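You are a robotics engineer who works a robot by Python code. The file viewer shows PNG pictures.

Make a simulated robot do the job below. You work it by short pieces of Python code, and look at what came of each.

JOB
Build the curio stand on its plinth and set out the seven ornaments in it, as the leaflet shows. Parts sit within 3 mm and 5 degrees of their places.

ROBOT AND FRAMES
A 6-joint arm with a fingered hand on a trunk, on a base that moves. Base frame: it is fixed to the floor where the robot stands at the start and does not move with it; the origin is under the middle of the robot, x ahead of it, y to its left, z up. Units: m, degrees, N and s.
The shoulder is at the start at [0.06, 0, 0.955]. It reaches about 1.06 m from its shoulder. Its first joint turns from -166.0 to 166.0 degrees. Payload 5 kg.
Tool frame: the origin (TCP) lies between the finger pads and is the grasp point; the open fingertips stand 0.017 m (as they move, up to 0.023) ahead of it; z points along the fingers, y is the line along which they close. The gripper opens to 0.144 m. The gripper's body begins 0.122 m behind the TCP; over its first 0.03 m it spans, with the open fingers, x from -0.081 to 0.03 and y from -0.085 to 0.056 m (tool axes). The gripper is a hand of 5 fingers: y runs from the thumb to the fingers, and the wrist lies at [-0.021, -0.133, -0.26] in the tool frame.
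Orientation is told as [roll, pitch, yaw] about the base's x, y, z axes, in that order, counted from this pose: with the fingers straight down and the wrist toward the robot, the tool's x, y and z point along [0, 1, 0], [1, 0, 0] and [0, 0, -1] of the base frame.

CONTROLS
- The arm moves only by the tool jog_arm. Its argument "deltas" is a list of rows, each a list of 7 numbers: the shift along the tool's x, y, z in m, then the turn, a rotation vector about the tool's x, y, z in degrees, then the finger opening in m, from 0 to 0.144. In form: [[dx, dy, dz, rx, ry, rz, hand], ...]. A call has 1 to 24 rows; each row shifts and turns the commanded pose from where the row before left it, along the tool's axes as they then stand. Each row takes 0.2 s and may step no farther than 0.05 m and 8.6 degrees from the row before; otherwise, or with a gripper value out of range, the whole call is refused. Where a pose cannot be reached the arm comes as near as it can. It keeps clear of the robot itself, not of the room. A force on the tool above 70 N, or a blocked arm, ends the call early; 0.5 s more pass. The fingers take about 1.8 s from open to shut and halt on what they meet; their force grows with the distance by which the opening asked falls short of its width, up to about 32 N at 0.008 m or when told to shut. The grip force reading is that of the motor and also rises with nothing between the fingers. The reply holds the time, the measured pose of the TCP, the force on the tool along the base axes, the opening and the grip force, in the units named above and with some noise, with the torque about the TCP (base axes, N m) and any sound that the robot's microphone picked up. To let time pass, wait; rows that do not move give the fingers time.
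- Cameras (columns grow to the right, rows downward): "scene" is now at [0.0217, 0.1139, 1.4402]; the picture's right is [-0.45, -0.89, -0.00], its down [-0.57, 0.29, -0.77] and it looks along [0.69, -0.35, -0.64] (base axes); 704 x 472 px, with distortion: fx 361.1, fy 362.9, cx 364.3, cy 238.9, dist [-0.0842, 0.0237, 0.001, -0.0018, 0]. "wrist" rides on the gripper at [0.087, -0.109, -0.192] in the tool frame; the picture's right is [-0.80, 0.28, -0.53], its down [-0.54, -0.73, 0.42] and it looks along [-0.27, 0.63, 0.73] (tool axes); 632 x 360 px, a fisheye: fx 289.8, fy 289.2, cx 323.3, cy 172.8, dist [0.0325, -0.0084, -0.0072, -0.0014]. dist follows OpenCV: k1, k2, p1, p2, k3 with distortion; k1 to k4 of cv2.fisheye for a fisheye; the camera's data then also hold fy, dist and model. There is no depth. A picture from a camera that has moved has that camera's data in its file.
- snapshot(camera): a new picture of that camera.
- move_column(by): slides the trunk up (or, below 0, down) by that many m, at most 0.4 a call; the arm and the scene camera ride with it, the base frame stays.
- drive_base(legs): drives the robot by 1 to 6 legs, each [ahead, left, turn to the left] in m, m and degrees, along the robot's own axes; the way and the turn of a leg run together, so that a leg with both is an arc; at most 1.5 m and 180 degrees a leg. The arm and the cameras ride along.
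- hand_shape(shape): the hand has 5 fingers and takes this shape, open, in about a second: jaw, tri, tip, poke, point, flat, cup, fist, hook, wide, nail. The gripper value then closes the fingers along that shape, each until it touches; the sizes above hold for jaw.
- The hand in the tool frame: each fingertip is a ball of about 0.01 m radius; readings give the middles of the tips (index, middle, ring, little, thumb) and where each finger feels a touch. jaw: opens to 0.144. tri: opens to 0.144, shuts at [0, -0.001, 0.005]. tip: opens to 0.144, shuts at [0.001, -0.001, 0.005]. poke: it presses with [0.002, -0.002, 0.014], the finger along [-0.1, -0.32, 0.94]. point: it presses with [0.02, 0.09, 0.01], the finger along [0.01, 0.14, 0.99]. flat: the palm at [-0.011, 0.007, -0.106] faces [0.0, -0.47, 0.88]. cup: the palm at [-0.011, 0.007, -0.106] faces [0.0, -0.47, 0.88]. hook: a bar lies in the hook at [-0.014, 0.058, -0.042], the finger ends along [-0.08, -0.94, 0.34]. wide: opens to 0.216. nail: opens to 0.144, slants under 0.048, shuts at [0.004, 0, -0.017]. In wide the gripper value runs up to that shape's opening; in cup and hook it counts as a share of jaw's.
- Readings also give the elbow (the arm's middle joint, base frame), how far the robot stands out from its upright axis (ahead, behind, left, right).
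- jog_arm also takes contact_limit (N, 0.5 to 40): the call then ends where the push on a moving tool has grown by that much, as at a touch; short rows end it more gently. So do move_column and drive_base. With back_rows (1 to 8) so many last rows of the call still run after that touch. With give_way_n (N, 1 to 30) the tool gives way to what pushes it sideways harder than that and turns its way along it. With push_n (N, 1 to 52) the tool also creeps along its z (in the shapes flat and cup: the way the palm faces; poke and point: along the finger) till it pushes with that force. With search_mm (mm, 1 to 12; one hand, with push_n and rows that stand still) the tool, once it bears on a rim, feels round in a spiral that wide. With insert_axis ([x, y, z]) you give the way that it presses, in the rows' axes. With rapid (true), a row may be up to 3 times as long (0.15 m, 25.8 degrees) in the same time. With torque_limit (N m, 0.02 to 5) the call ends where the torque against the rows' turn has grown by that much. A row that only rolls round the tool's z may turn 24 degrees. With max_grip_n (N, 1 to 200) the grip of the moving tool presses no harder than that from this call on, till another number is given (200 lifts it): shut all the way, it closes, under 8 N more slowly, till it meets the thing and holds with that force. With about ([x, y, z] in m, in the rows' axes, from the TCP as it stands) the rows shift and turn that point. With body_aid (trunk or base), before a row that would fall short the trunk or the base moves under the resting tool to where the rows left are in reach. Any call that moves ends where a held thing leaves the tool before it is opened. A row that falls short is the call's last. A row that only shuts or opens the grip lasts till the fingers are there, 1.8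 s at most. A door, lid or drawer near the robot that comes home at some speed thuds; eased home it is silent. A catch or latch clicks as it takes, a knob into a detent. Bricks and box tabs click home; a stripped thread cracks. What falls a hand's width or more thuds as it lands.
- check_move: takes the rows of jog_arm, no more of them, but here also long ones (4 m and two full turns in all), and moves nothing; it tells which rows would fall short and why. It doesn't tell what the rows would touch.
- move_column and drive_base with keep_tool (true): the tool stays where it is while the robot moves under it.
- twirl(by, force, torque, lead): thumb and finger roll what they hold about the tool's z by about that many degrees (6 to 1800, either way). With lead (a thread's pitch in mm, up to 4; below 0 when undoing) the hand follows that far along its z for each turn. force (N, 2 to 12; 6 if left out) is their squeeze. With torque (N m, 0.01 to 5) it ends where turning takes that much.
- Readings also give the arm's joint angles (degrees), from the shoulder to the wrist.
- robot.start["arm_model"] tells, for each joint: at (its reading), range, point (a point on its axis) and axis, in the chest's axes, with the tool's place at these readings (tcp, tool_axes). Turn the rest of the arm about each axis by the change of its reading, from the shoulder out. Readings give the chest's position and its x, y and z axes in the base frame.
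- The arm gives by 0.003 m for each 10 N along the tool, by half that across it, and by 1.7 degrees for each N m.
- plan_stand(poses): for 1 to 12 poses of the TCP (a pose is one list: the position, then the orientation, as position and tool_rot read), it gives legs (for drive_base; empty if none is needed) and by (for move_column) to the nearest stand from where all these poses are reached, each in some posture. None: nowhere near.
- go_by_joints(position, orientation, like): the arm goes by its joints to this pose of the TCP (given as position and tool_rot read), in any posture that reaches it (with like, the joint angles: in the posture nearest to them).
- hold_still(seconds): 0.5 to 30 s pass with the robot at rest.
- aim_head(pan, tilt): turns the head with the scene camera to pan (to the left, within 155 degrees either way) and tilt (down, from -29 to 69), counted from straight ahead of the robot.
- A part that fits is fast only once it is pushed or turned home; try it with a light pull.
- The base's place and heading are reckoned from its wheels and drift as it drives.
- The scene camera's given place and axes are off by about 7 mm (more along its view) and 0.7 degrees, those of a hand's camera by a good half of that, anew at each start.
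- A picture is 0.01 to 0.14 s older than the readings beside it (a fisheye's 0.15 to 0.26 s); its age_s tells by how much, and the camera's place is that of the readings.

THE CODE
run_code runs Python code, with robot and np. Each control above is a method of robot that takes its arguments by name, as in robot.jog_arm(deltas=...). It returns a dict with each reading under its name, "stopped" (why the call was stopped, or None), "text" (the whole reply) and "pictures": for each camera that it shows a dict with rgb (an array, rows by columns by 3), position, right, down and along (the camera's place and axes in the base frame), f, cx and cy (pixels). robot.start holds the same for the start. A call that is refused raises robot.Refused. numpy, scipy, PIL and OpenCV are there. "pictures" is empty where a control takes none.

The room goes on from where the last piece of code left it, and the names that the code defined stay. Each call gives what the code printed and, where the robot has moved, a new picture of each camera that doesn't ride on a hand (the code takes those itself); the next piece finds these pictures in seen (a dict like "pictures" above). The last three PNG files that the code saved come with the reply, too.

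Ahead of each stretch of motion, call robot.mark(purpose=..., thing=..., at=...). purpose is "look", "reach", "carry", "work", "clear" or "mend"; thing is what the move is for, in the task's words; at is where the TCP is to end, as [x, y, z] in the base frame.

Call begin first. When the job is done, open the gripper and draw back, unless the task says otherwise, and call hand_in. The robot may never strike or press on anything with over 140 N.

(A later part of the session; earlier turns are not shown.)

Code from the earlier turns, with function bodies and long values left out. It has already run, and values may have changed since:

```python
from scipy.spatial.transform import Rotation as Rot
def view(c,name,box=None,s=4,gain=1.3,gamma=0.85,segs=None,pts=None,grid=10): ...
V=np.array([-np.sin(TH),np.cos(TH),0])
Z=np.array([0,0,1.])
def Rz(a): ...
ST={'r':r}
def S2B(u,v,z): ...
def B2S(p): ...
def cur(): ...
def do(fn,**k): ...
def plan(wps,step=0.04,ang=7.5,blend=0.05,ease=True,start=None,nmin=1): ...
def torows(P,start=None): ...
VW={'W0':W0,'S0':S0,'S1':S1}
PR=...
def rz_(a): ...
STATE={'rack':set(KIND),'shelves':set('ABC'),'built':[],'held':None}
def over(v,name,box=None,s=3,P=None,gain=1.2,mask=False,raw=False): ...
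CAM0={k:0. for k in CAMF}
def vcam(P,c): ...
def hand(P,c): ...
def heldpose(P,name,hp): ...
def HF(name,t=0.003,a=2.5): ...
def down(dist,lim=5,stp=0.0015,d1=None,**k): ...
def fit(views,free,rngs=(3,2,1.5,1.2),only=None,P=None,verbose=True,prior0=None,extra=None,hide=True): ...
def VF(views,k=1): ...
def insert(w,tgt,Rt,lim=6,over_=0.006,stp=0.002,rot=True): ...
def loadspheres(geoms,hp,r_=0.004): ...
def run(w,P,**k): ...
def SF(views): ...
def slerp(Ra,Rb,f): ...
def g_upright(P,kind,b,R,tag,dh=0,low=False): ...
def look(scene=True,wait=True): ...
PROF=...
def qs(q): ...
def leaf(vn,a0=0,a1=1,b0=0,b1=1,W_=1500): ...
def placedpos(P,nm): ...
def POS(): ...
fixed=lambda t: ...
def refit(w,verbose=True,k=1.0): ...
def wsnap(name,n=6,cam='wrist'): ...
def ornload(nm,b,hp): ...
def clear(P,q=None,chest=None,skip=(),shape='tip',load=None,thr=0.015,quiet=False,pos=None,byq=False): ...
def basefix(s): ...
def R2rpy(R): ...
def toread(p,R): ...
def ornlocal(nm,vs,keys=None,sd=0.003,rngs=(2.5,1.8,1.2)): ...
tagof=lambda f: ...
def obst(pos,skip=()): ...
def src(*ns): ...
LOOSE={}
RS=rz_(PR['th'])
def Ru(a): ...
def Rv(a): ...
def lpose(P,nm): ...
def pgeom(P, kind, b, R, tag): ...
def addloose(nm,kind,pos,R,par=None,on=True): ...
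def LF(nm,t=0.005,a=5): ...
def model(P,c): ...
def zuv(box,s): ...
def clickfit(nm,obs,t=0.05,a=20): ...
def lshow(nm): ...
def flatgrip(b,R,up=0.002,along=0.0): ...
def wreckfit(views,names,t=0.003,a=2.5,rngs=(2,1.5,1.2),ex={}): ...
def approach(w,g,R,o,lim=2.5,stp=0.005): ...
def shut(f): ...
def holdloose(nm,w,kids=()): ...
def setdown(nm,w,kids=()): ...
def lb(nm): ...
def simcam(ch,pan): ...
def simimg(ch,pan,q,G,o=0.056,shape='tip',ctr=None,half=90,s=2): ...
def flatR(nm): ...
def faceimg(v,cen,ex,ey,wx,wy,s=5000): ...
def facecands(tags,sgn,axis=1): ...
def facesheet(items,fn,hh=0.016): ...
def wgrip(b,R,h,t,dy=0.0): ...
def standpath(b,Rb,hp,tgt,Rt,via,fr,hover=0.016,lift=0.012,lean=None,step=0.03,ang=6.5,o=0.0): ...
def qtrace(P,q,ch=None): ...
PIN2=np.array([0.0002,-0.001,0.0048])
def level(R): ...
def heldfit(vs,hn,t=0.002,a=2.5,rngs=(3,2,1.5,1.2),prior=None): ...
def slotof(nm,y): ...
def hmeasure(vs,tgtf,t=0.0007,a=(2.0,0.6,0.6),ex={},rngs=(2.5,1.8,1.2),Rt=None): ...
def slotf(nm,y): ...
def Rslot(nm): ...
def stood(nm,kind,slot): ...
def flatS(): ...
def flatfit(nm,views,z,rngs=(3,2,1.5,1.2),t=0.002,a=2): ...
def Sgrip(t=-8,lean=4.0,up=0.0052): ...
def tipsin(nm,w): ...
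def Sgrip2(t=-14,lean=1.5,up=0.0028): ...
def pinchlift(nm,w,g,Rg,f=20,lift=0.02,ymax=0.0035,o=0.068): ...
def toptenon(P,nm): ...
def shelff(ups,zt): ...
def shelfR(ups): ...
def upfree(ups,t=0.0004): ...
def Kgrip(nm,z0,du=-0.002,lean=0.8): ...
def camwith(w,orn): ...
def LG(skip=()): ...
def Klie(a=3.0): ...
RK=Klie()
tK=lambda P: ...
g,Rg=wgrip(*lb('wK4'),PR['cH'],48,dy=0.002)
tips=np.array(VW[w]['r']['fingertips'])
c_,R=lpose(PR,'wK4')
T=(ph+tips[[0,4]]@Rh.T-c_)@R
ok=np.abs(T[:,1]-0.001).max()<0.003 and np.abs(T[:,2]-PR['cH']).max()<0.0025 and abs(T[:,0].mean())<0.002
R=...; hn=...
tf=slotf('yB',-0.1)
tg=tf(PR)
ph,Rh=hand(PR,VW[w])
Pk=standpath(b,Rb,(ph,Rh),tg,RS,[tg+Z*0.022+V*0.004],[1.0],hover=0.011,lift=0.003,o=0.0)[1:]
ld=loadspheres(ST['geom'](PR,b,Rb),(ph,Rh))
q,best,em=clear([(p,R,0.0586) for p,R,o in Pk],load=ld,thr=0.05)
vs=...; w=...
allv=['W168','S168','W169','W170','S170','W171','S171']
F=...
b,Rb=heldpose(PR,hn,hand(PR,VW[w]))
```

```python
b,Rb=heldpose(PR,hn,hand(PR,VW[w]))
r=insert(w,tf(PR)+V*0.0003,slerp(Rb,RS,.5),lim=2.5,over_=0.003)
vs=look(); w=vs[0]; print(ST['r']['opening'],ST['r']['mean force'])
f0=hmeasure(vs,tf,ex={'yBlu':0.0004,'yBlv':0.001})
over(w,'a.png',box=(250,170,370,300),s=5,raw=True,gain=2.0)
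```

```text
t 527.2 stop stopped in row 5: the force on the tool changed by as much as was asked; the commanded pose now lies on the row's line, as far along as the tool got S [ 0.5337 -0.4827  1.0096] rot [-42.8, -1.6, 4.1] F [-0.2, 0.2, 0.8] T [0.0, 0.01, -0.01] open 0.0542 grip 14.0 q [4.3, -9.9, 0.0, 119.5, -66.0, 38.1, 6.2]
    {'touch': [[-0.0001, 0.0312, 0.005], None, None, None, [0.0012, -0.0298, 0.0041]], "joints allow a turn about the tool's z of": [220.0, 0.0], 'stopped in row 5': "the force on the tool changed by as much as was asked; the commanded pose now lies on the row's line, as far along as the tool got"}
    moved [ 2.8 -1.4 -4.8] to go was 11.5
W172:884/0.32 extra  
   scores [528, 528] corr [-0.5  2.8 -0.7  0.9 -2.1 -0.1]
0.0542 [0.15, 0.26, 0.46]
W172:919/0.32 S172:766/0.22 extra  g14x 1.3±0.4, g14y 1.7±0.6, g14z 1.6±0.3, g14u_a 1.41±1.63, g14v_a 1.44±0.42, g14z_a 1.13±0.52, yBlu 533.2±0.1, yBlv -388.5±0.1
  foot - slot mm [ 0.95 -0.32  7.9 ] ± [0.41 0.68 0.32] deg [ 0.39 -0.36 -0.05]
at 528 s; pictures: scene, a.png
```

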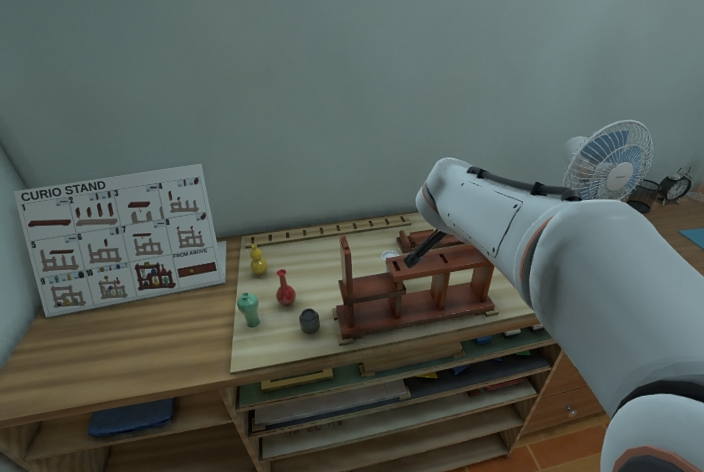

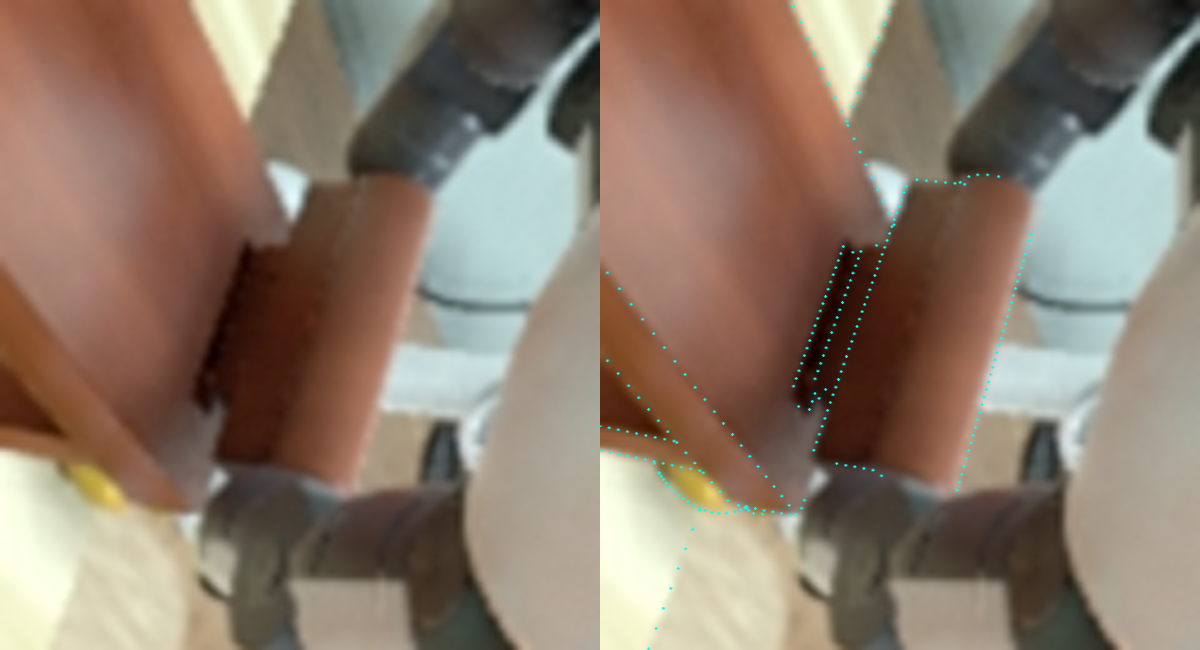

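```python
b,Rb=heldpose(PR,hn,hand(PR,VW[w]))
r=insert(w,tf(PR)+V*0.0004,Rb,lim=3,over_=0.003,stp=0.0015,rot=False)
vs=look(); w=vs[0]; print(ST['r']['opening'],ST['r']['mean force'])
f0=hmeasure(vs,tf,ex={'yBlu':0.0004,'yBlv':0.001})
over(w,'a.png',box=(250,170,370,300),s=5,raw=True,gain=2.0)
```

```text
t 529.2 stop stopped in row 5: the force on the tool changed by as much as was asked; the commanded pose now lies on the row's line, as far along as the tool got S [ 0.5326 -0.482   1.0096] rot [-43.0, -1.6, 4.1] F [-0.2, 0.5, 1.6] T [0.0, -0.01, -0.02] open 0.0542 grip 14.0 q [4.2, -10.0, 0.0, 119.7, -66.2, 38.1, 6.5]
    {'touch': [[-0.0002, 0.0305, 0.0049], None, None, None, [0.0005, -0.0288, 0.0038]], "joints allow a turn about the tool's z of": [220.0, 0.0], 'stopped in row 5': "the force on the tool changed by as much as was asked; the commanded pose now lies on the row's line, as far along as the tool got"}
    moved [-0.1  0.4 -0.2] to go was 7.9
W173:897/0.32 extra  
   scores [553, 554] corr [-0.   2.1 -1.6  0.7 -2.9 -0.1]
0.0542 [0.51, 0.27, 1.09]
W173:939/0.32 S173:765/0.22 extra  g14x 1.2±0.4, g14y 1.4±0.6, g14z 1.7±0.4, g14u_a 0.45±1.68, g14v_a 1.43±0.43, g14z_a 0.97±0.53, yBlu 533.3±0.1, yBlv -388.4±0.1
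  foot - slot mm [ 0.28 -0.15  7.78] ± [0.44 0.69 0.32] deg [-0.57 -0.4  -0.21]
at 530 s; pictures: scene, a.png
```

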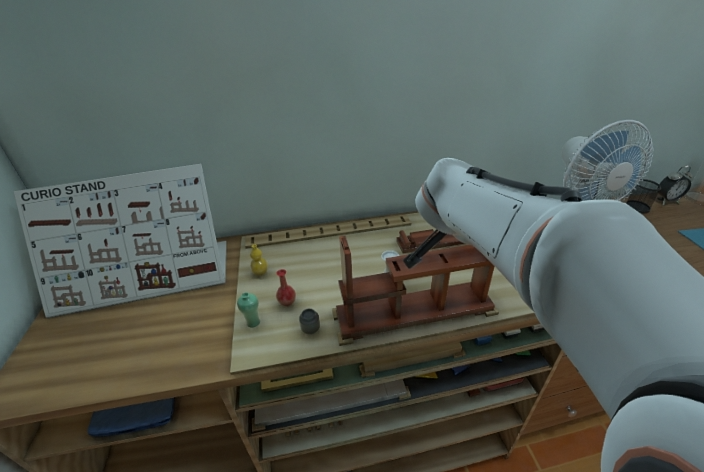

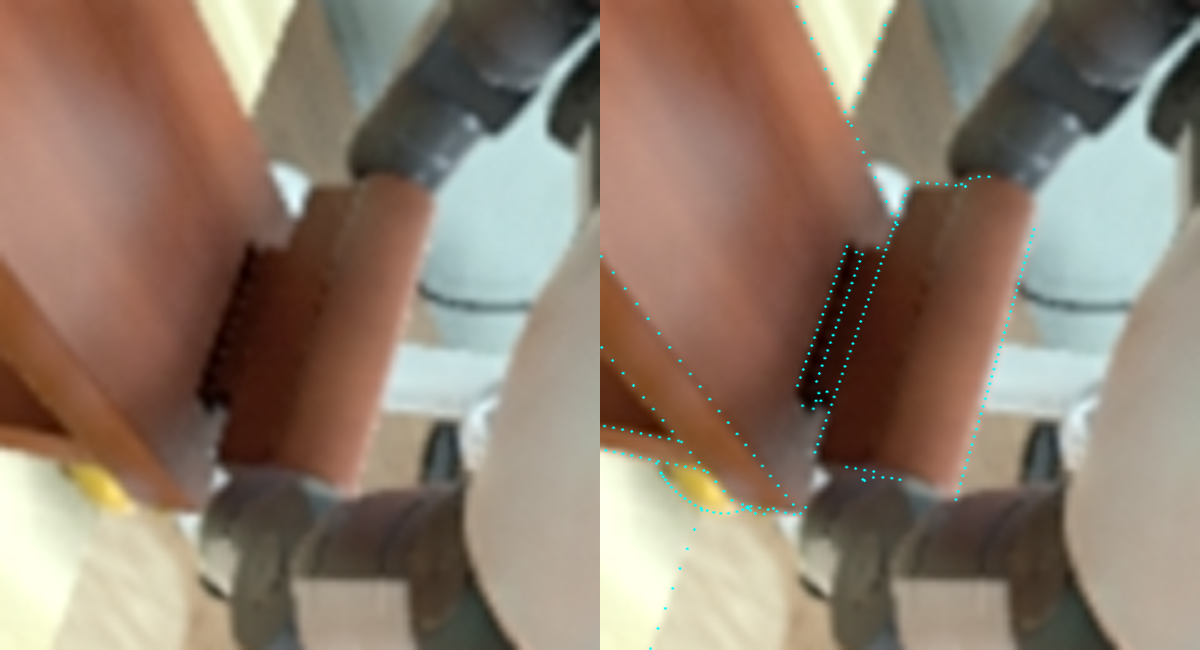

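```python
sv2=dict(PR); LK=dict(LOOSE['wK4'])
addloose('wK4','K',(0.5377,-0.6344,0.8461),rz_(-1.0)@RS.T@RK if False else Rz(-1.0)@RK,on=False)
vv=['W161','S161','W162','W163']
F={**VF([v for v in vv if v[0]=='W']),**SF(['S161']),'wK4lu':0.002,'wK4lv':0.002,'wK4rz_a':2}
fit(vv,F,rngs=(2.5,1.5,1.2),prior0=CAM0,only=fixed)
F.update({'cL':0.001,'cR':0.0005,'cH':0.001,'TH':0.001,'TL':0.001,'W':0.001})
fit(vv,F,rngs=(1.5,1.2),prior0=CAM0,only=lambda t:t.startswith('wK4') or t in('plinth','mat','rack'))
over('W163','a.png',box=(275,195,345,285),s=9,raw=True,gain=1.7)
PR.update(sv2); LOOSE['wK4']=LK
c=wsnap('W173b',n=30); view(c,'b.png',box=(275,200,335,270),s=14,gain=3.0,gamma=0.7)
```

```text
W161:816/0.38 S161:1004/0.21 W162:698/0.31 W163:656/0.37 extra  wK4lu 537.2±0.1, wK4lv -634.1±0.1, wK4rz_a 0.78±0.26
W161:237/0.38 S161:382/0.23 W162:264/0.46 W163:251/0.44 extra  wK4lu 537.2±0.2, wK4lv -635.0±0.2, wK4rz_a 0.26±0.23, cL 57.5±0.3, cR 7.4±0.2, cH 14.2±0.2, TH 6.1±0.2, TL 29.4±0.3, W 55.2±0.3
at 530 s; pictures: a.png, b.png
```

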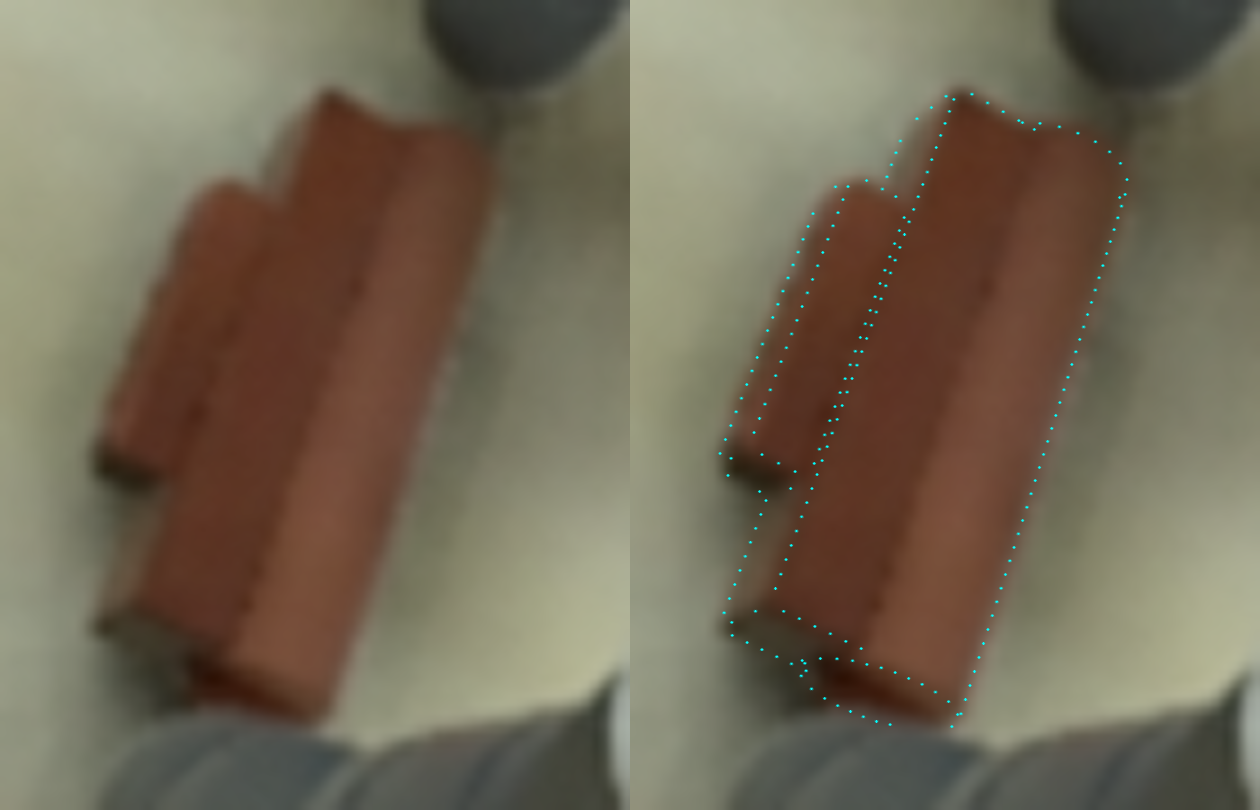

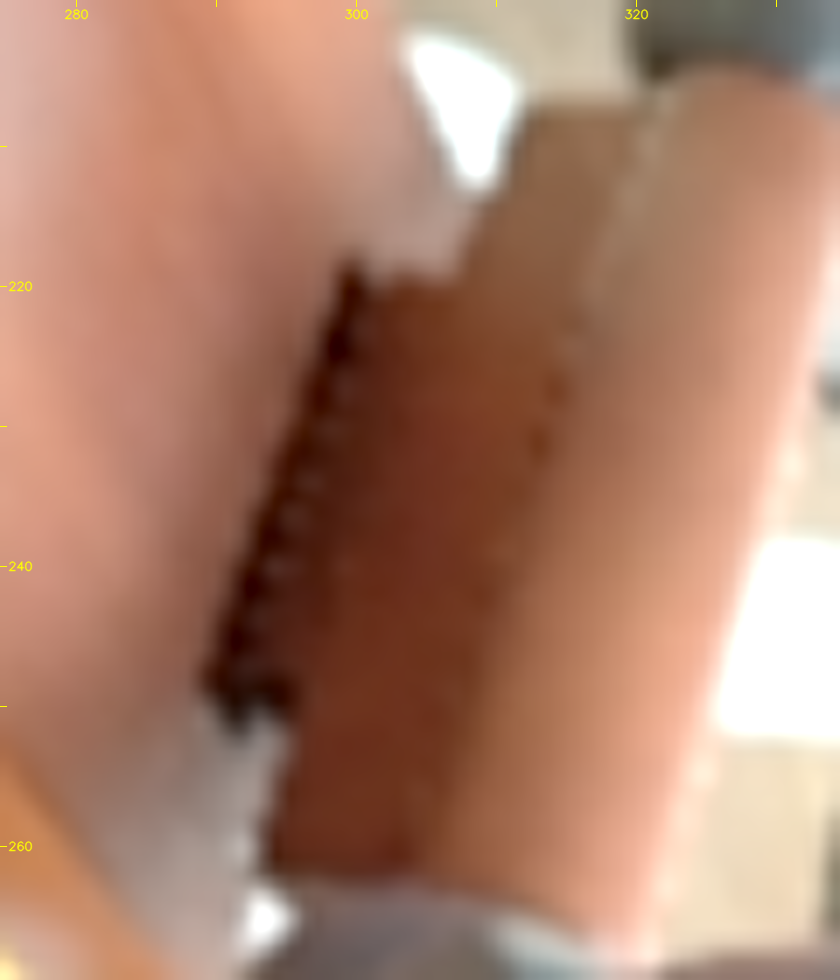

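```python
sv2=dict(PR)
PR.update(cL=0.0575,cR=0.0074,cH=0.0142,TH=0.0061,TL=0.0294,W=0.0552)
vv=['W170','S170','W171','W172','W173','W173b']
F={**HF(hn,0.002,2.5),**VF([v for v in vv if v[0]=='W']),**SF(['S170']),'yBlu':0.0004,'yBlv':0.0006}
fit(vv,F,rngs=(2,1.5,1.2),prior0={**CAM0,**{k:0. for k in HF(hn)}},only=lambda t:t not in PROF)
for v in ('W171','W172','W173','W173b'):
    b,Rb=heldpose(PR,hn,hand(PR,VW[v])); d=B2S(b-tf(PR)); los=B2S(b-Z*0.006-vcam(PR,VW[v])['position']); los/=np.linalg.norm(los)
    print(v,np.round(d*1e3,2),np.round(B2S(np.degrees(Rot.from_matrix(Rb@RS.T).as_rotvec())),2),'los',np.round(los,2),'at rim',np.round((d+los*(0.0061-d[2])/los[2])*1e3,2))
over('W173b','a.png',box=(275,200,335,270),s=10,raw=True,gain=2.6)
```

```text
W170:825/0.32 S170:916/0.22 W171:932/0.33 W172:923/0.31 W173:949/0.32 W173b:893/0.28 extra  g14x 1.8±0.3, g14y 1.9±0.5, g14z 1.3±0.2, g14u_a -2.78±1.19, g14v_a 1.64±0.32, g14z_a 0.11±0.47, yBlu 533.2±0.1, yBlv -388.4±0.1
W171 [ 0.07 -0.26 11.62] [-3.34 -0.28 -1.62] los [ 0.43 -0.81 -0.41] at rim [  5.87 -11.19   6.1 ]
W172 [ 1.2  -1.41  8.03] [-3.77 -0.14 -1.12] los [ 0.43 -0.81 -0.4 ] at rim [ 3.28 -5.26  6.1 ]
W173 [ 0.7  -0.69  7.71] [-3.77 -0.18 -1.12] los [ 0.43 -0.81 -0.4 ] at rim [ 2.43 -3.91  6.1 ]
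W173b [ 0.69 -0.7   7.71] [-3.77 -0.18 -1.11] los [ 0.43 -0.81 -0.4 ] at rim [ 2.43 -3.93  6.1 ]
at 530 s; pictures: a.png
```

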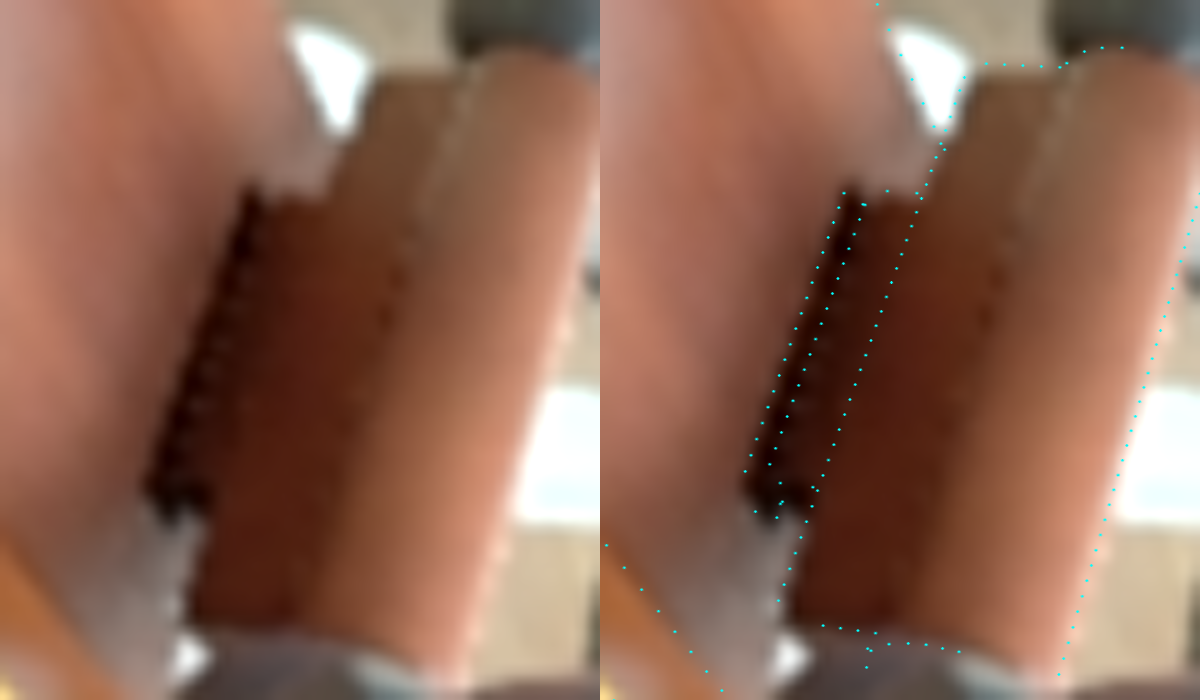

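```python
PR.update({k:sv2[k] for k in ('TH','TL','W')})
p,R=cur(); ph,Rh=hand(PR,VW['W173']); b,Rb=heldpose(PR,hn,(ph,Rh)); dR=Ru(1.5); ft=b-Z*0.006
q=p+ft+dR@(ph-ft)-ph+S2B(-0.0014,0.0028,0)
P_=[(p+Z*0.002,R,0.),(q+Z*0.002,dR@R,0.),(q+Z*0.0015,dR@R,0.)]
r=do(robot.jog_arm,deltas=torows(P_))
r=down(0.0105,lim=3,stp=0.0015)
vs=look(); w=vs[0]; print(ST['r']['opening'],ST['r']['mean force'])
f0=hmeasure(vs,tf,ex={'yBlu':0.0004,'yBlv':0.001})
over(w,'a.png',box=(265,190,345,280),s=7,raw=True,gain=2.4)
```

```text
t 530.8 stop None S [ 0.5306 -0.4815  1.0123] rot [-41.3, -1.7, 4.1] F [0.4, -0.3, 0.1] T [0.0, -0.01, 0.02] open 0.0542 grip 14.2 q [4.7, -10.6, 0.0, 119.5, -63.0, 37.7, 4.2]
    {'touch': [[0.0001, 0.0319, 0.0044], None, None, None, [0.0012, -0.028, 0.0043]], "joints allow a turn about the tool's z of": [220.0, 0.0]}
t 532.9 stop stopped in row 7: the force on the tool changed by as much as was asked; the commanded pose now lies on the row's line, as far along as the tool got S [ 0.5307 -0.4806  1.0043] rot [-41.3, -1.6, 4.1] F [0.0, -0.4, 0.5] T [-0.03, 0.03, 0.03] open 0.0545 grip 14.1 q [4.8, -10.1, 0.0, 120.1, -64.0, 37.0, 5.9]
    {'touch': [[-0.0012, 0.031, 0.0056], None, None, None, [-0.0006, -0.029, 0.0046]], "joints allow a turn about the tool's z of": [220.0, 0.0], 'stopped in row 7': "the force on the tool changed by as much as was asked; the commanded pose now lies on the row's line, as far along as the tool got"}
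    moved [ 0.2  0.9 -8. ]
W174:839/0.35 extra  
   scores [506, 507] corr [ 1.9  1.7 -0.8  0.7 -1.1  0.1]
0.0545 [-0.63, -0.48, 0.43]
W174:905/0.33 S174:767/0.22 extra  g14x 1.5±0.4, g14y 1.6±0.6, g14z 1.4±0.3, g14u_a -3.46±1.66, g14v_a 1.65±0.49, g14z_a -0.07±0.52, yBlu 533.5±0.1, yBlv -388.2±0.1
  foot - slot mm [-0.74  0.69  1.25] ± [0.43 0.67 0.32] deg [-3.03 -0.18 -1.24]
at 533 s; pictures: scene, a.png
```

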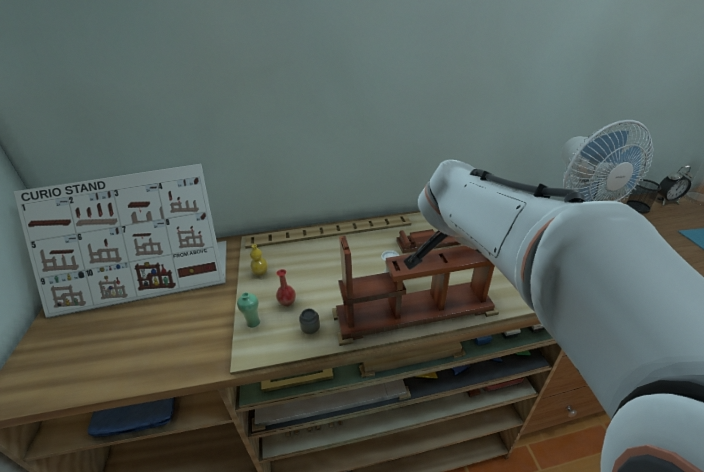

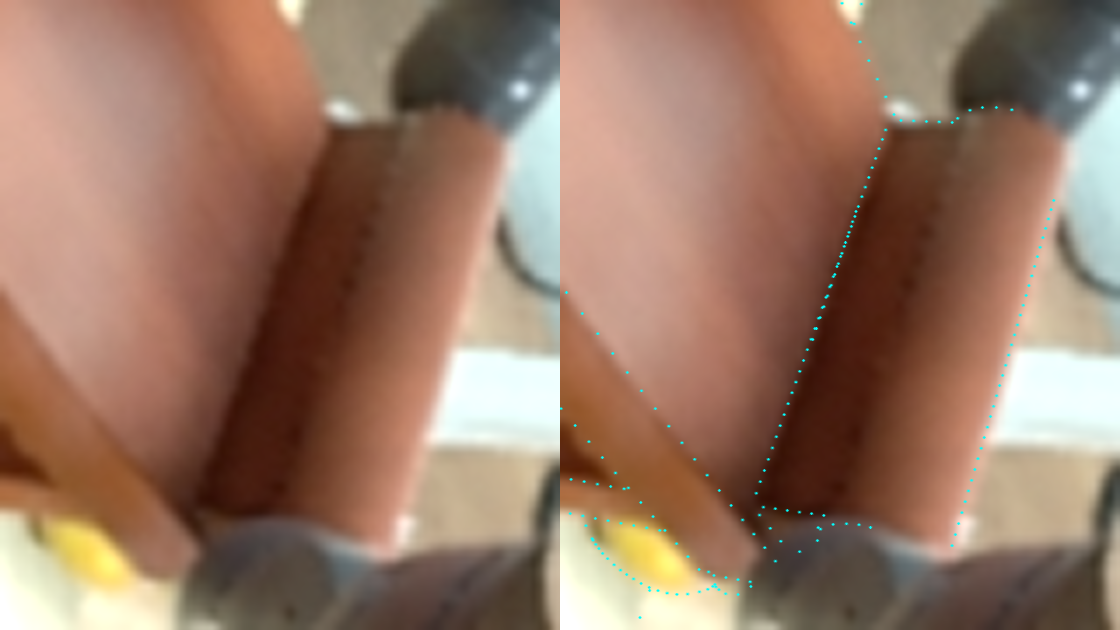

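```python
stood('yK4','K',tf(PR)); STATE['loose']=STATE['loose']-{'wK4'}
for n_ in ('pM','pA','pK1','pK3'): lshow(n_)
ph,Rh=hand(PR,VW[w]); bM,RM=lb('pM'); print(B2S(bM))
for h,t in ((0.05,38),(0.05,42),(0.045,38),(0.055,42)):
    g,Rg=wgrip(bM,RM,h,t,dy=0.003); print(h,t)
    ST['o']=0.074
    hvM=g+Z*0.03-Rg[:,2]*0.015
    P=[(ph,Rh,0.066),(ph,Rh,0.074),(ph+Z*0.004,Rh,0.074)]+plan([(ph+Z*0.06+V*0.01,Rh,0.074),(S2B(0.70,-0.47,1.05),slerp(Rh,Rg,0.6),0.074),(hvM+Z*0.04,Rg,0.07),(hvM,Rg,0.07)],start=(ph+Z*0.004,Rh),blend=0.05)
    q,_,_=clear(P[3:],thr=0.025)
    q,_,_=clear([(g,Rg,0.068)],q,thr=0.02)
    tg=slotf('yB',0)(PR); Ps=standpath(bM,RM,(g,Rg),tg,RS,[S2B(0.62,-0.39,1.03)],[1.0],hover=0.0,lift=0.10,o=0.055)
    ld=loadspheres(g_upright(PR,'M',bM,RM,'x',low=True),(g,Rg))
    clear(Ps[1:],q,thr=0.03,load=ld,skip=('pM','pMb','pMt'))
ST['o']=0.
```

```text
pM M at [ 775.9 -447.   859.7] x [1.    0.006 0.006] y [-0.006 -0.002  1.   ] z [ 0.006 -1.    -0.002]
   pA A at [ 776.  -488.2  853.7] x [1.    0.001 0.   ] y [-0.001  1.     0.   ] z [0. 0. 1.]
   pK1 K at [ 775.6 -388.2  853.7] x [1.    0.001 0.   ] y [-0.001  1.     0.022] z [ 0.    -0.022  1.   ]
   pK3 K at [ 776.3 -588.2  853.7] x [1.    0.001 0.   ] y [-0.001  0.999  0.032] z [ 0.    -0.032  0.999]
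[ 0.7756 -0.412   0.8598]
0.05 38
n 14 ik err 0.0000 q end [ 27  59   0  37  27  85 -56] q4 34..117 q5 -60..26 q6 39..87 q7 -56..0 max step 13 | index/yK4i 16@0, thumb/yK4i 17@0, thumb/yK4 21@0, index/yK4 21@0
n 1 ik err 0.0000 q end [ 27  59   0  44  30  80 -59] q4 44..44 q5 30..30 q6 80..80 q7 -59..-59 max step 0 | thumb/pM 7@0, thumb/pA 7@0, index/pM 8@0, index/pA 8@0, thumb/table 9@0, little/pK3i 9@0, little/pA 10@0, index/table 12@0, little/pK3 12@0, ring/pA 17@0, palm/pK3i 20@0
n 19 ik err 0.0000 q end [-15  -9   0 118 -83  61  11] q4 31..117 q5 -83..22 q6 53..90 q7 -52..10 max step 10 | load/yB -7@18, load/y3t 2@18, load/y3 6@18
0.05 42
n 15 ik err 0.0000 q end [ 28  62   0  34  28  89 -56] q4 30..117 q5 -60..28 q6 39..90 q7 -56..0 max step 13 | index/yK4i 16@0, thumb/yK4i 17@0, thumb/yK4 21@0, index/yK4 21@0
n 1 ik err 0.0000 q end [ 28  61   0  41  32  83 -59] q4 41..41 q5 31..31 q6 83..83 q7 -59..-59 max step 0 | little/pK3i 3@0, little/pA 3@0, little/pK3 7@0, thumb/pM 7@0, thumb/pA 7@0, index/pM 8@0, index/pA 8@0, thumb/table 9@0, palm/pK3i 12@0, index/table 12@0, ring/pA 13@0, little/pK3b 17@0, little/table 17@0, palm/pK3 18@0
n 19 ik err 0.0000 q end [-13 -10   0 117 -77  58   8] q4 27..116 q5 -77..24 q6 53..93 q7 -53..8 max step 10 | load/yB -7@18, load/y3t 2@18, load/y3 6@18
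0.045 38
n 14 ik err 0.0000 q end [ 27  58   0  39  27  85 -57] q4 36..117 q5 -60..27 q6 39..86 q7 -56..0 max step 13 | index/yK4i 16@0, thumb/yK4i 17@0, thumb/yK4 21@0, index/yK4 21@0
n 1 ik err 0.0000 q end [ 26  58   0  46  31  79 -59] q4 45..45 q5 30..30 q6 79..79 q7 -59..-59 max step 0 | thumb/pM 7@0, thumb/pA 7@0, index/pM 8@0, index/pA 8@0, thumb/table 9@0, little/pA 10@0, index/table 12@0, little/pK3i 12@0, little/pK3 16@0, ring/pA 17@0
n 19 ik err 0.0000 q end [-15  -9   0 118 -84  61  12] q4 33..118 q5 -83..23 q6 52..89 q7 -52..11 max step 10 | load/yB -7@18, load/y3t 2@18, load/y3 6@18
0.055 42
n 15 ik err 0.0000 q end [ 29  64   0  31  27  90 -56] q4 28..117 q5 -60..27 q6 39..92 q7 -56..0 max step 13 | index/yK4i 16@0, thumb/yK4i 17@0, thumb/yK4 21@0, index/yK4 21@0
n 1 ik err 0.0000 q end [ 28  62   0  40  31  84 -59] q4 39..39 q5 31..31 q6 84..84 q7 -59..-59 max step 0 | little/pK3i -1@0, little/pK3 3@0, little/pA 3@0, thumb/pM 7@0, thumb/pA 7@0, index/pM 8@0, index/pA 8@0, thumb/table 9@0, palm/pK3i 12@0, index/table 12@0, little/pK3b 13@0, ring/pA 13@0, little/table 17@0, palm/pK3 18@0
n 19 ik err 0.0000 q end [-13 -10   0 116 -77  59   7] q4 24..116 q5 -76..23 q6 54..95 q7 -53..7 max step 10 | load/yB -7@18, load/y3t 2@18, load/y3 6@18
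at 533 s; pictures: none, as the robot has not moved
```

```python
g,Rg=wgrip(bM,RM,0.047,36,dy=0.003); ST['o']=0.074
hvM=g+Z*0.022-Rg[:,2]*0.008
P=[(ph,Rh,0.064),(ph,Rh,0.074),(ph+Z*0.004,Rh,0.074)]+plan([(ph+Z*0.06+V*0.01,Rh,0.074),(S2B(0.70,-0.47,1.05),slerp(Rh,Rg,0.6),0.074),(hvM+Z*0.04,Rg,0.07),(hvM,Rg,0.07)],start=(ph+Z*0.004,Rh),blend=0.05,step=0.035)
robot.mark(purpose='clear',thing='cap',at=[float(x) for x in P[5][0]])
run(w,P[:2])
robot.mark(purpose='reach',thing='middle upright',at=[float(x) for x in g])
r=run((ph,Rh),P[2:])
vs=look(); w=vs[0]
F={**SF([vs[1]]),**VF([w]),'pMlu':0.001,'pMlv':0.001,'pMrz_a':1,'pAlu':0.001,'pAlv':0.001}
fit(vs,F,rngs=(2.5,1.5,1.2),prior0=CAM0,only=fixed); lshow('pM')
over(w,'a.png',s=2,gain=1.4); over(vs[1],'b.png',box=(320,190,540,350),s=5)
```

```text
t 535.3 stop None S [ 0.5313 -0.4792  1.0037] rot [-41.3, -1.7, 4.1] F [0.5, -0.1, -0.1] T [0.01, 0.05, -0.01] open 0.0732 grip 0.1 q [4.7, -10.2, 0.0, 120.3, -64.3, 36.9, 6.3]
    {'mean force': [-0.1, 0.05, 0.0], "joints allow a turn about the tool's z of": [220.0, 0.0]}
t 538.7 stop None S [ 0.7752 -0.4644  0.8901] rot [36.5, 0.1, 5.6] F [-0.6, -0.4, -0.4] T [0.07, 0.05, 0.01] open 0.0704 grip 0.0 q [26.5, 55.6, 0.0, 44.8, 27.9, 80.5, -57.5]
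    {"joints allow a turn about the tool's z of": [70.0, -20.0]}
W175:438/0.25 extra  
   scores [303, 304] corr [-1.4  1.5  1.   1.2  0.1  1.6]
W175:436/0.26 S175:916/0.24 extra  pMlu 775.8±0.3, pMlv -447.2±0.3, pMrz_a 1.04±0.34, pAlu 776.2±0.2, pAlv -488.2±0.2
   pM M at [ 775.8 -447.2  859.7] x [1.    0.008 0.006] y [-0.006 -0.002  1.   ] z [ 0.008 -1.    -0.002]
at 539 s; pictures: scene, a.png, b.png
```

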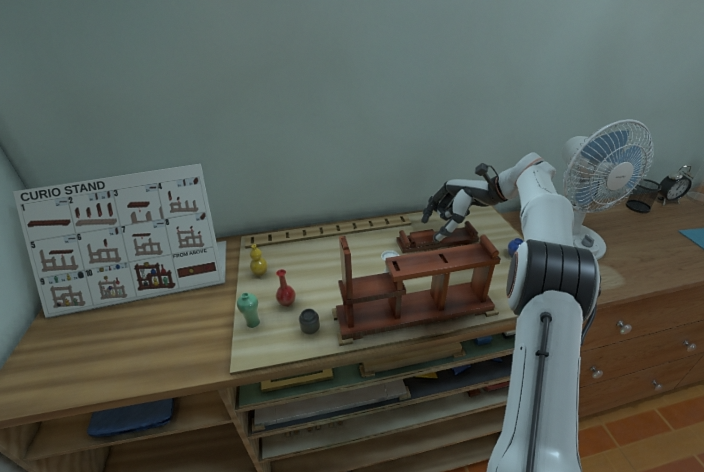

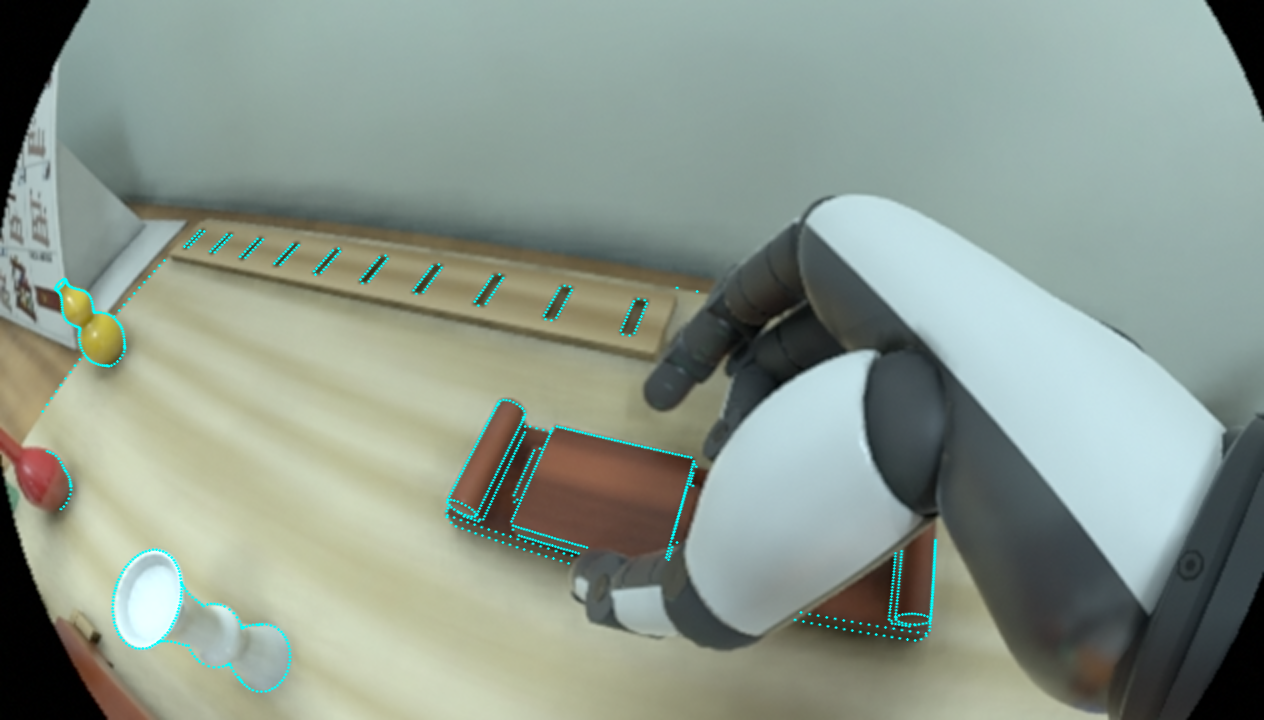

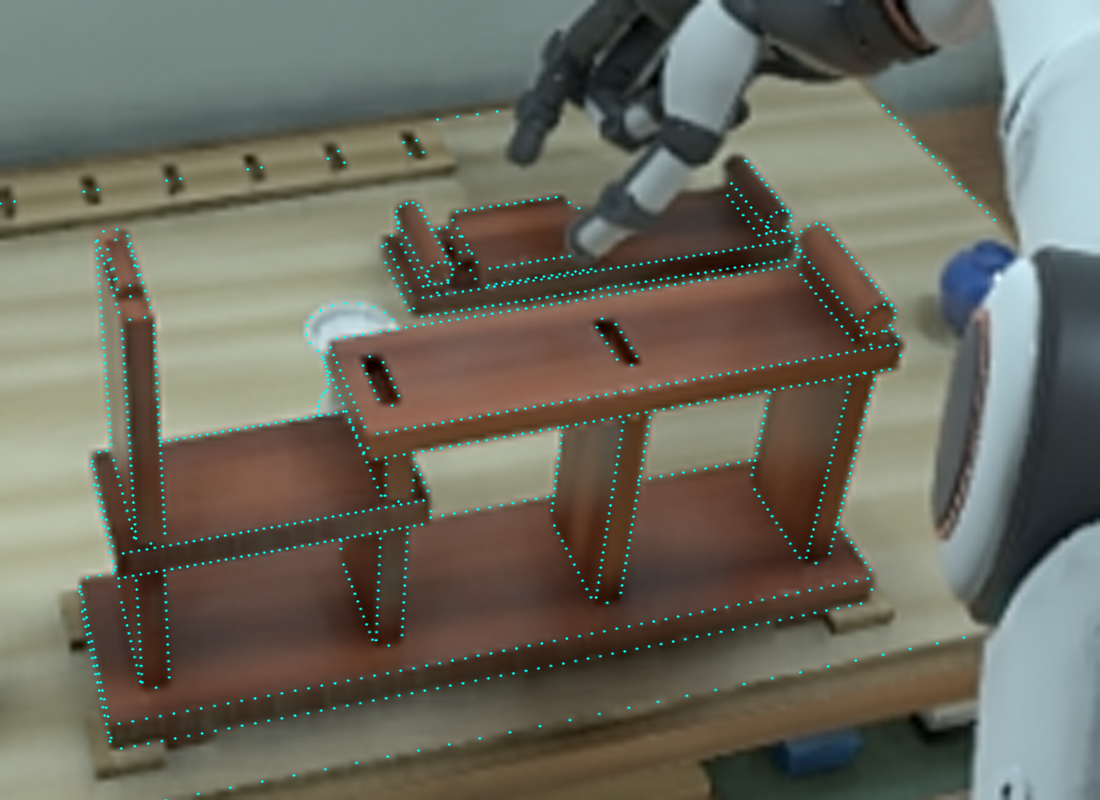

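```python
bM,RM=lb('pM'); g,Rg=wgrip(bM,RM,0.047,36,dy=0.002)
vs,hn=pinchlift('pM',w,g,Rg,f=20,lift=0.025,ymax=0.0042,o=0.068); w=vs[0]
over(w,'a.png',box=(200,130,400,330),s=3,raw=True,gain=1.6)
```

```text
t 540.9 stop None S [ 0.7733 -0.4621  0.8661] rot [36.2, -0.6, 5.9] F [0.6, -0.1, 0.7] T [0.02, 0.02, -0.04] open 0.0665 grip 0.1 q [26.4, 55.4, 0.0, 48.7, 30.7, 77.3, -60.5]
    {"joints allow a turn about the tool's z of": [70.0, -20.0]}
W176:459/0.31 extra  
   scores [286, 291] corr [-0.7  0.1  2.1  0.9 -0.5  2.2]
tips in part (index, thumb) [[42.5, 2.4, 13.4], [-44.6, 2.5, 14.0]] None [0.49, -0.3, -0.19]
t 543.1 stop None S [ 0.7732 -0.4619  0.866 ] rot [36.2, -0.6, 5.9] F [0.6, -0.4, 0.8] T [0.0, -0.01, -0.01] open 0.0506 grip 20.0 q [26.4, 55.4, 0.0, 48.7, 30.7, 77.3, -60.5]
    {'mean force': [-0.03, -0.06, -0.21], 'touch': [[0.0003, 0.0296, 0.0052], None, None, None, [-0.0002, -0.027, 0.0039]], "joints allow a turn about the tool's z of": [70.0, -20.0]}
   tips [[0.0004, 0.036, 0.0057], [-0.011, -0.005, -0.0781], [-0.0347, -0.0095, -0.0873], [-0.0513, -0.0093, -0.0963], [0.0008, -0.0346, 0.0033]] [('touch', [[0.0003, 0.0296, 0.0052], None, None, None, [-0.0002, -0.027, 0.0039]])]
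t 544.3 stop None S [ 0.7741 -0.4601  0.8913] rot [36.1, -0.6, 6.0] F [-0.1, 0.0, -0.1] T [0.02, 0.01, 0.0] open 0.0503 grip 20.0 q [26.4, 54.4, 0.0, 47.0, 29.0, 79.3, -58.7]
    {'touch': [[-0.0001, 0.0291, 0.005], None, None, None, [-0.0007, -0.0264, 0.004]], "joints allow a turn about the tool's z of": [70.0, -20.0]}
W177:316/0.30 extra  
   scores [216, 221] corr [-0.5  2.4  0.3  1.  -0.8  2.1]
W177:425/0.30 S177:910/0.23 extra  g15x 0.8±0.3, g15y -0.1±0.6, g15z 0.3±0.2, g15u_a -0.52±0.78, g15v_a 0.23±0.46, g15z_a 0.31±0.70
pinch in part [-1.4  2.2 47.5] [0.41, 0.16, -0.44] [[-0.0002, 0.0288, 0.0051], None, None, None, [-0.0003, -0.0276, 0.0039]] 0.0503
at 545 s; pictures: scene, a.png
```

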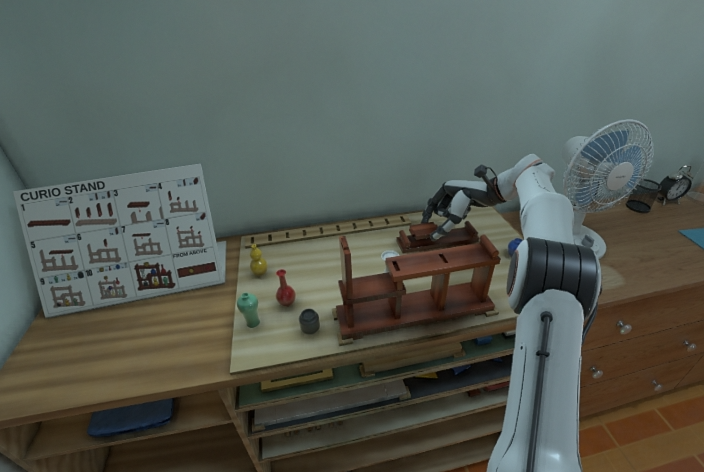

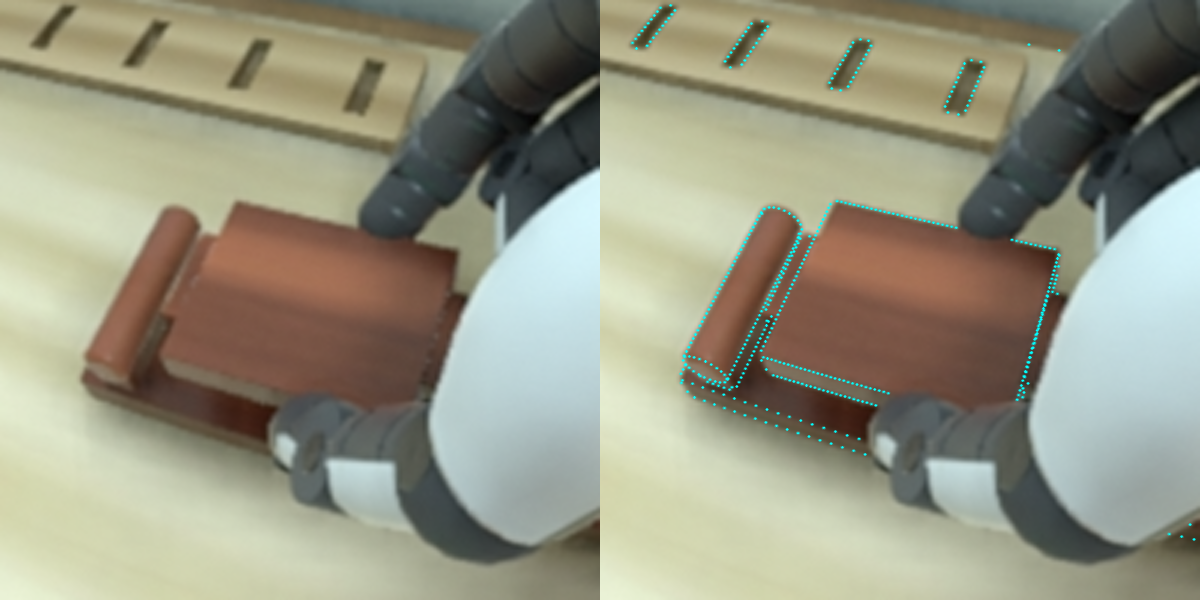

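```python
tf=slotf('yB',0.0); tg=tf(PR)
ph,Rh=hand(PR,VW[w]); b,Rb=heldpose(PR,hn,(ph,Rh))
Pk=standpath(b,Rb,(ph,Rh),tg,RS,[S2B(0.70,-0.40,1.005),S2B(0.56,-0.389,1.03)],[0.35,1.0],hover=0.013,lift=0.02,o=0.0)
ld=loadspheres(ST['geom'](PR,b,Rb),(ph,Rh))
q,best,em=clear([(p,R,0.055) for p,R,o in Pk],load=ld,thr=0.05)
bad=[k for k,v in best.items() if v[0]<0.02 and k[0]!='load' and v[1]>1]; print(bad)
if not bad and min(v[0] for v in best.values())>0.004:
    robot.mark(purpose='carry',thing='middle upright',at=[float(x) for x in Pk[-1][0]-Z*0.013])
    r=run(w,Pk)
    vs=look(); w=vs[0]; print(ST['r']['opening'],ST['r']['touch'])
    f0=hmeasure(vs,tf,ex={'yBlu':0.0004,'yBlv':0.0006,'yBrz_a':0.2})
    over(w,'a.png',box=(180,110,400,330),s=3,raw=True,gain=1.6)
    over(vs[1],'b.png',box=(370,190,510,300),s=5,raw=True,gain=1.6)
```

```text
n 18 ik err 0.0000 q end [-16  -9   0 118 -85  63  10] q4 43..117 q5 -84..28 q6 52..81 q7 -58..9 max step 11 | load/yB 6@17, load/y3t 15@17, load/pK1i 18@0, load/y3 19@17, load/pK1 24@0, thumb/pA 26@0, index/pA 28@0, load/pA 30@0, little/pK3i 34@0, load/pK1b 35@0, thumb/table 38@0, little/pK3 39@0, index/table 41@0, little/pA 43@0, load/table 44@0, thumb/yB 48@17, index/yB 48@17, ring/pA 50@0
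[]
t 549.0 stop None S [ 0.5298 -0.3817  1.0528] rot [-53.3, 0.0, 5.3] F [-0.1, -0.5, -1.2] T [0.0, 0.0, -0.04] open 0.0503 grip 20.0 q [-15.9, -10.1, 0.0, 117.7, -84.4, 62.9, 8.9]
    {'touch': [[0.0001, 0.0292, 0.0049], None, None, None, [-0.0004, -0.0265, 0.0036]], "joints allow a turn about the tool's z of": [120.0, -120.0]}
W178:1056/0.38 extra  
   scores [587, 588] corr [ 1.9  2.5 -0.6  1.1 -0.1 -0.1]
0.0503 [[-0.0001, 0.0297, 0.0052], None, None, None, [-0.0007, -0.0264, 0.0039]]
W178:1166/0.35 S178:476/0.22 extra  g15x 0.5±0.3, g15y -0.2±0.6, g15z 0.4±0.3, g15u_a 0.12±0.73, g15v_a 0.57±0.39, g15z_a 0.49±0.49, yBlu 533.3±0.2, yBlv -388.2±0.1, yBrz_a -0.16±0.08
  foot - slot mm [-0.55 -1.4  17.05] ± [0.38 0.65 0.29] deg [0.79 0.35 0.34]
at 550 s; pictures: scene, a.png, b.png
```

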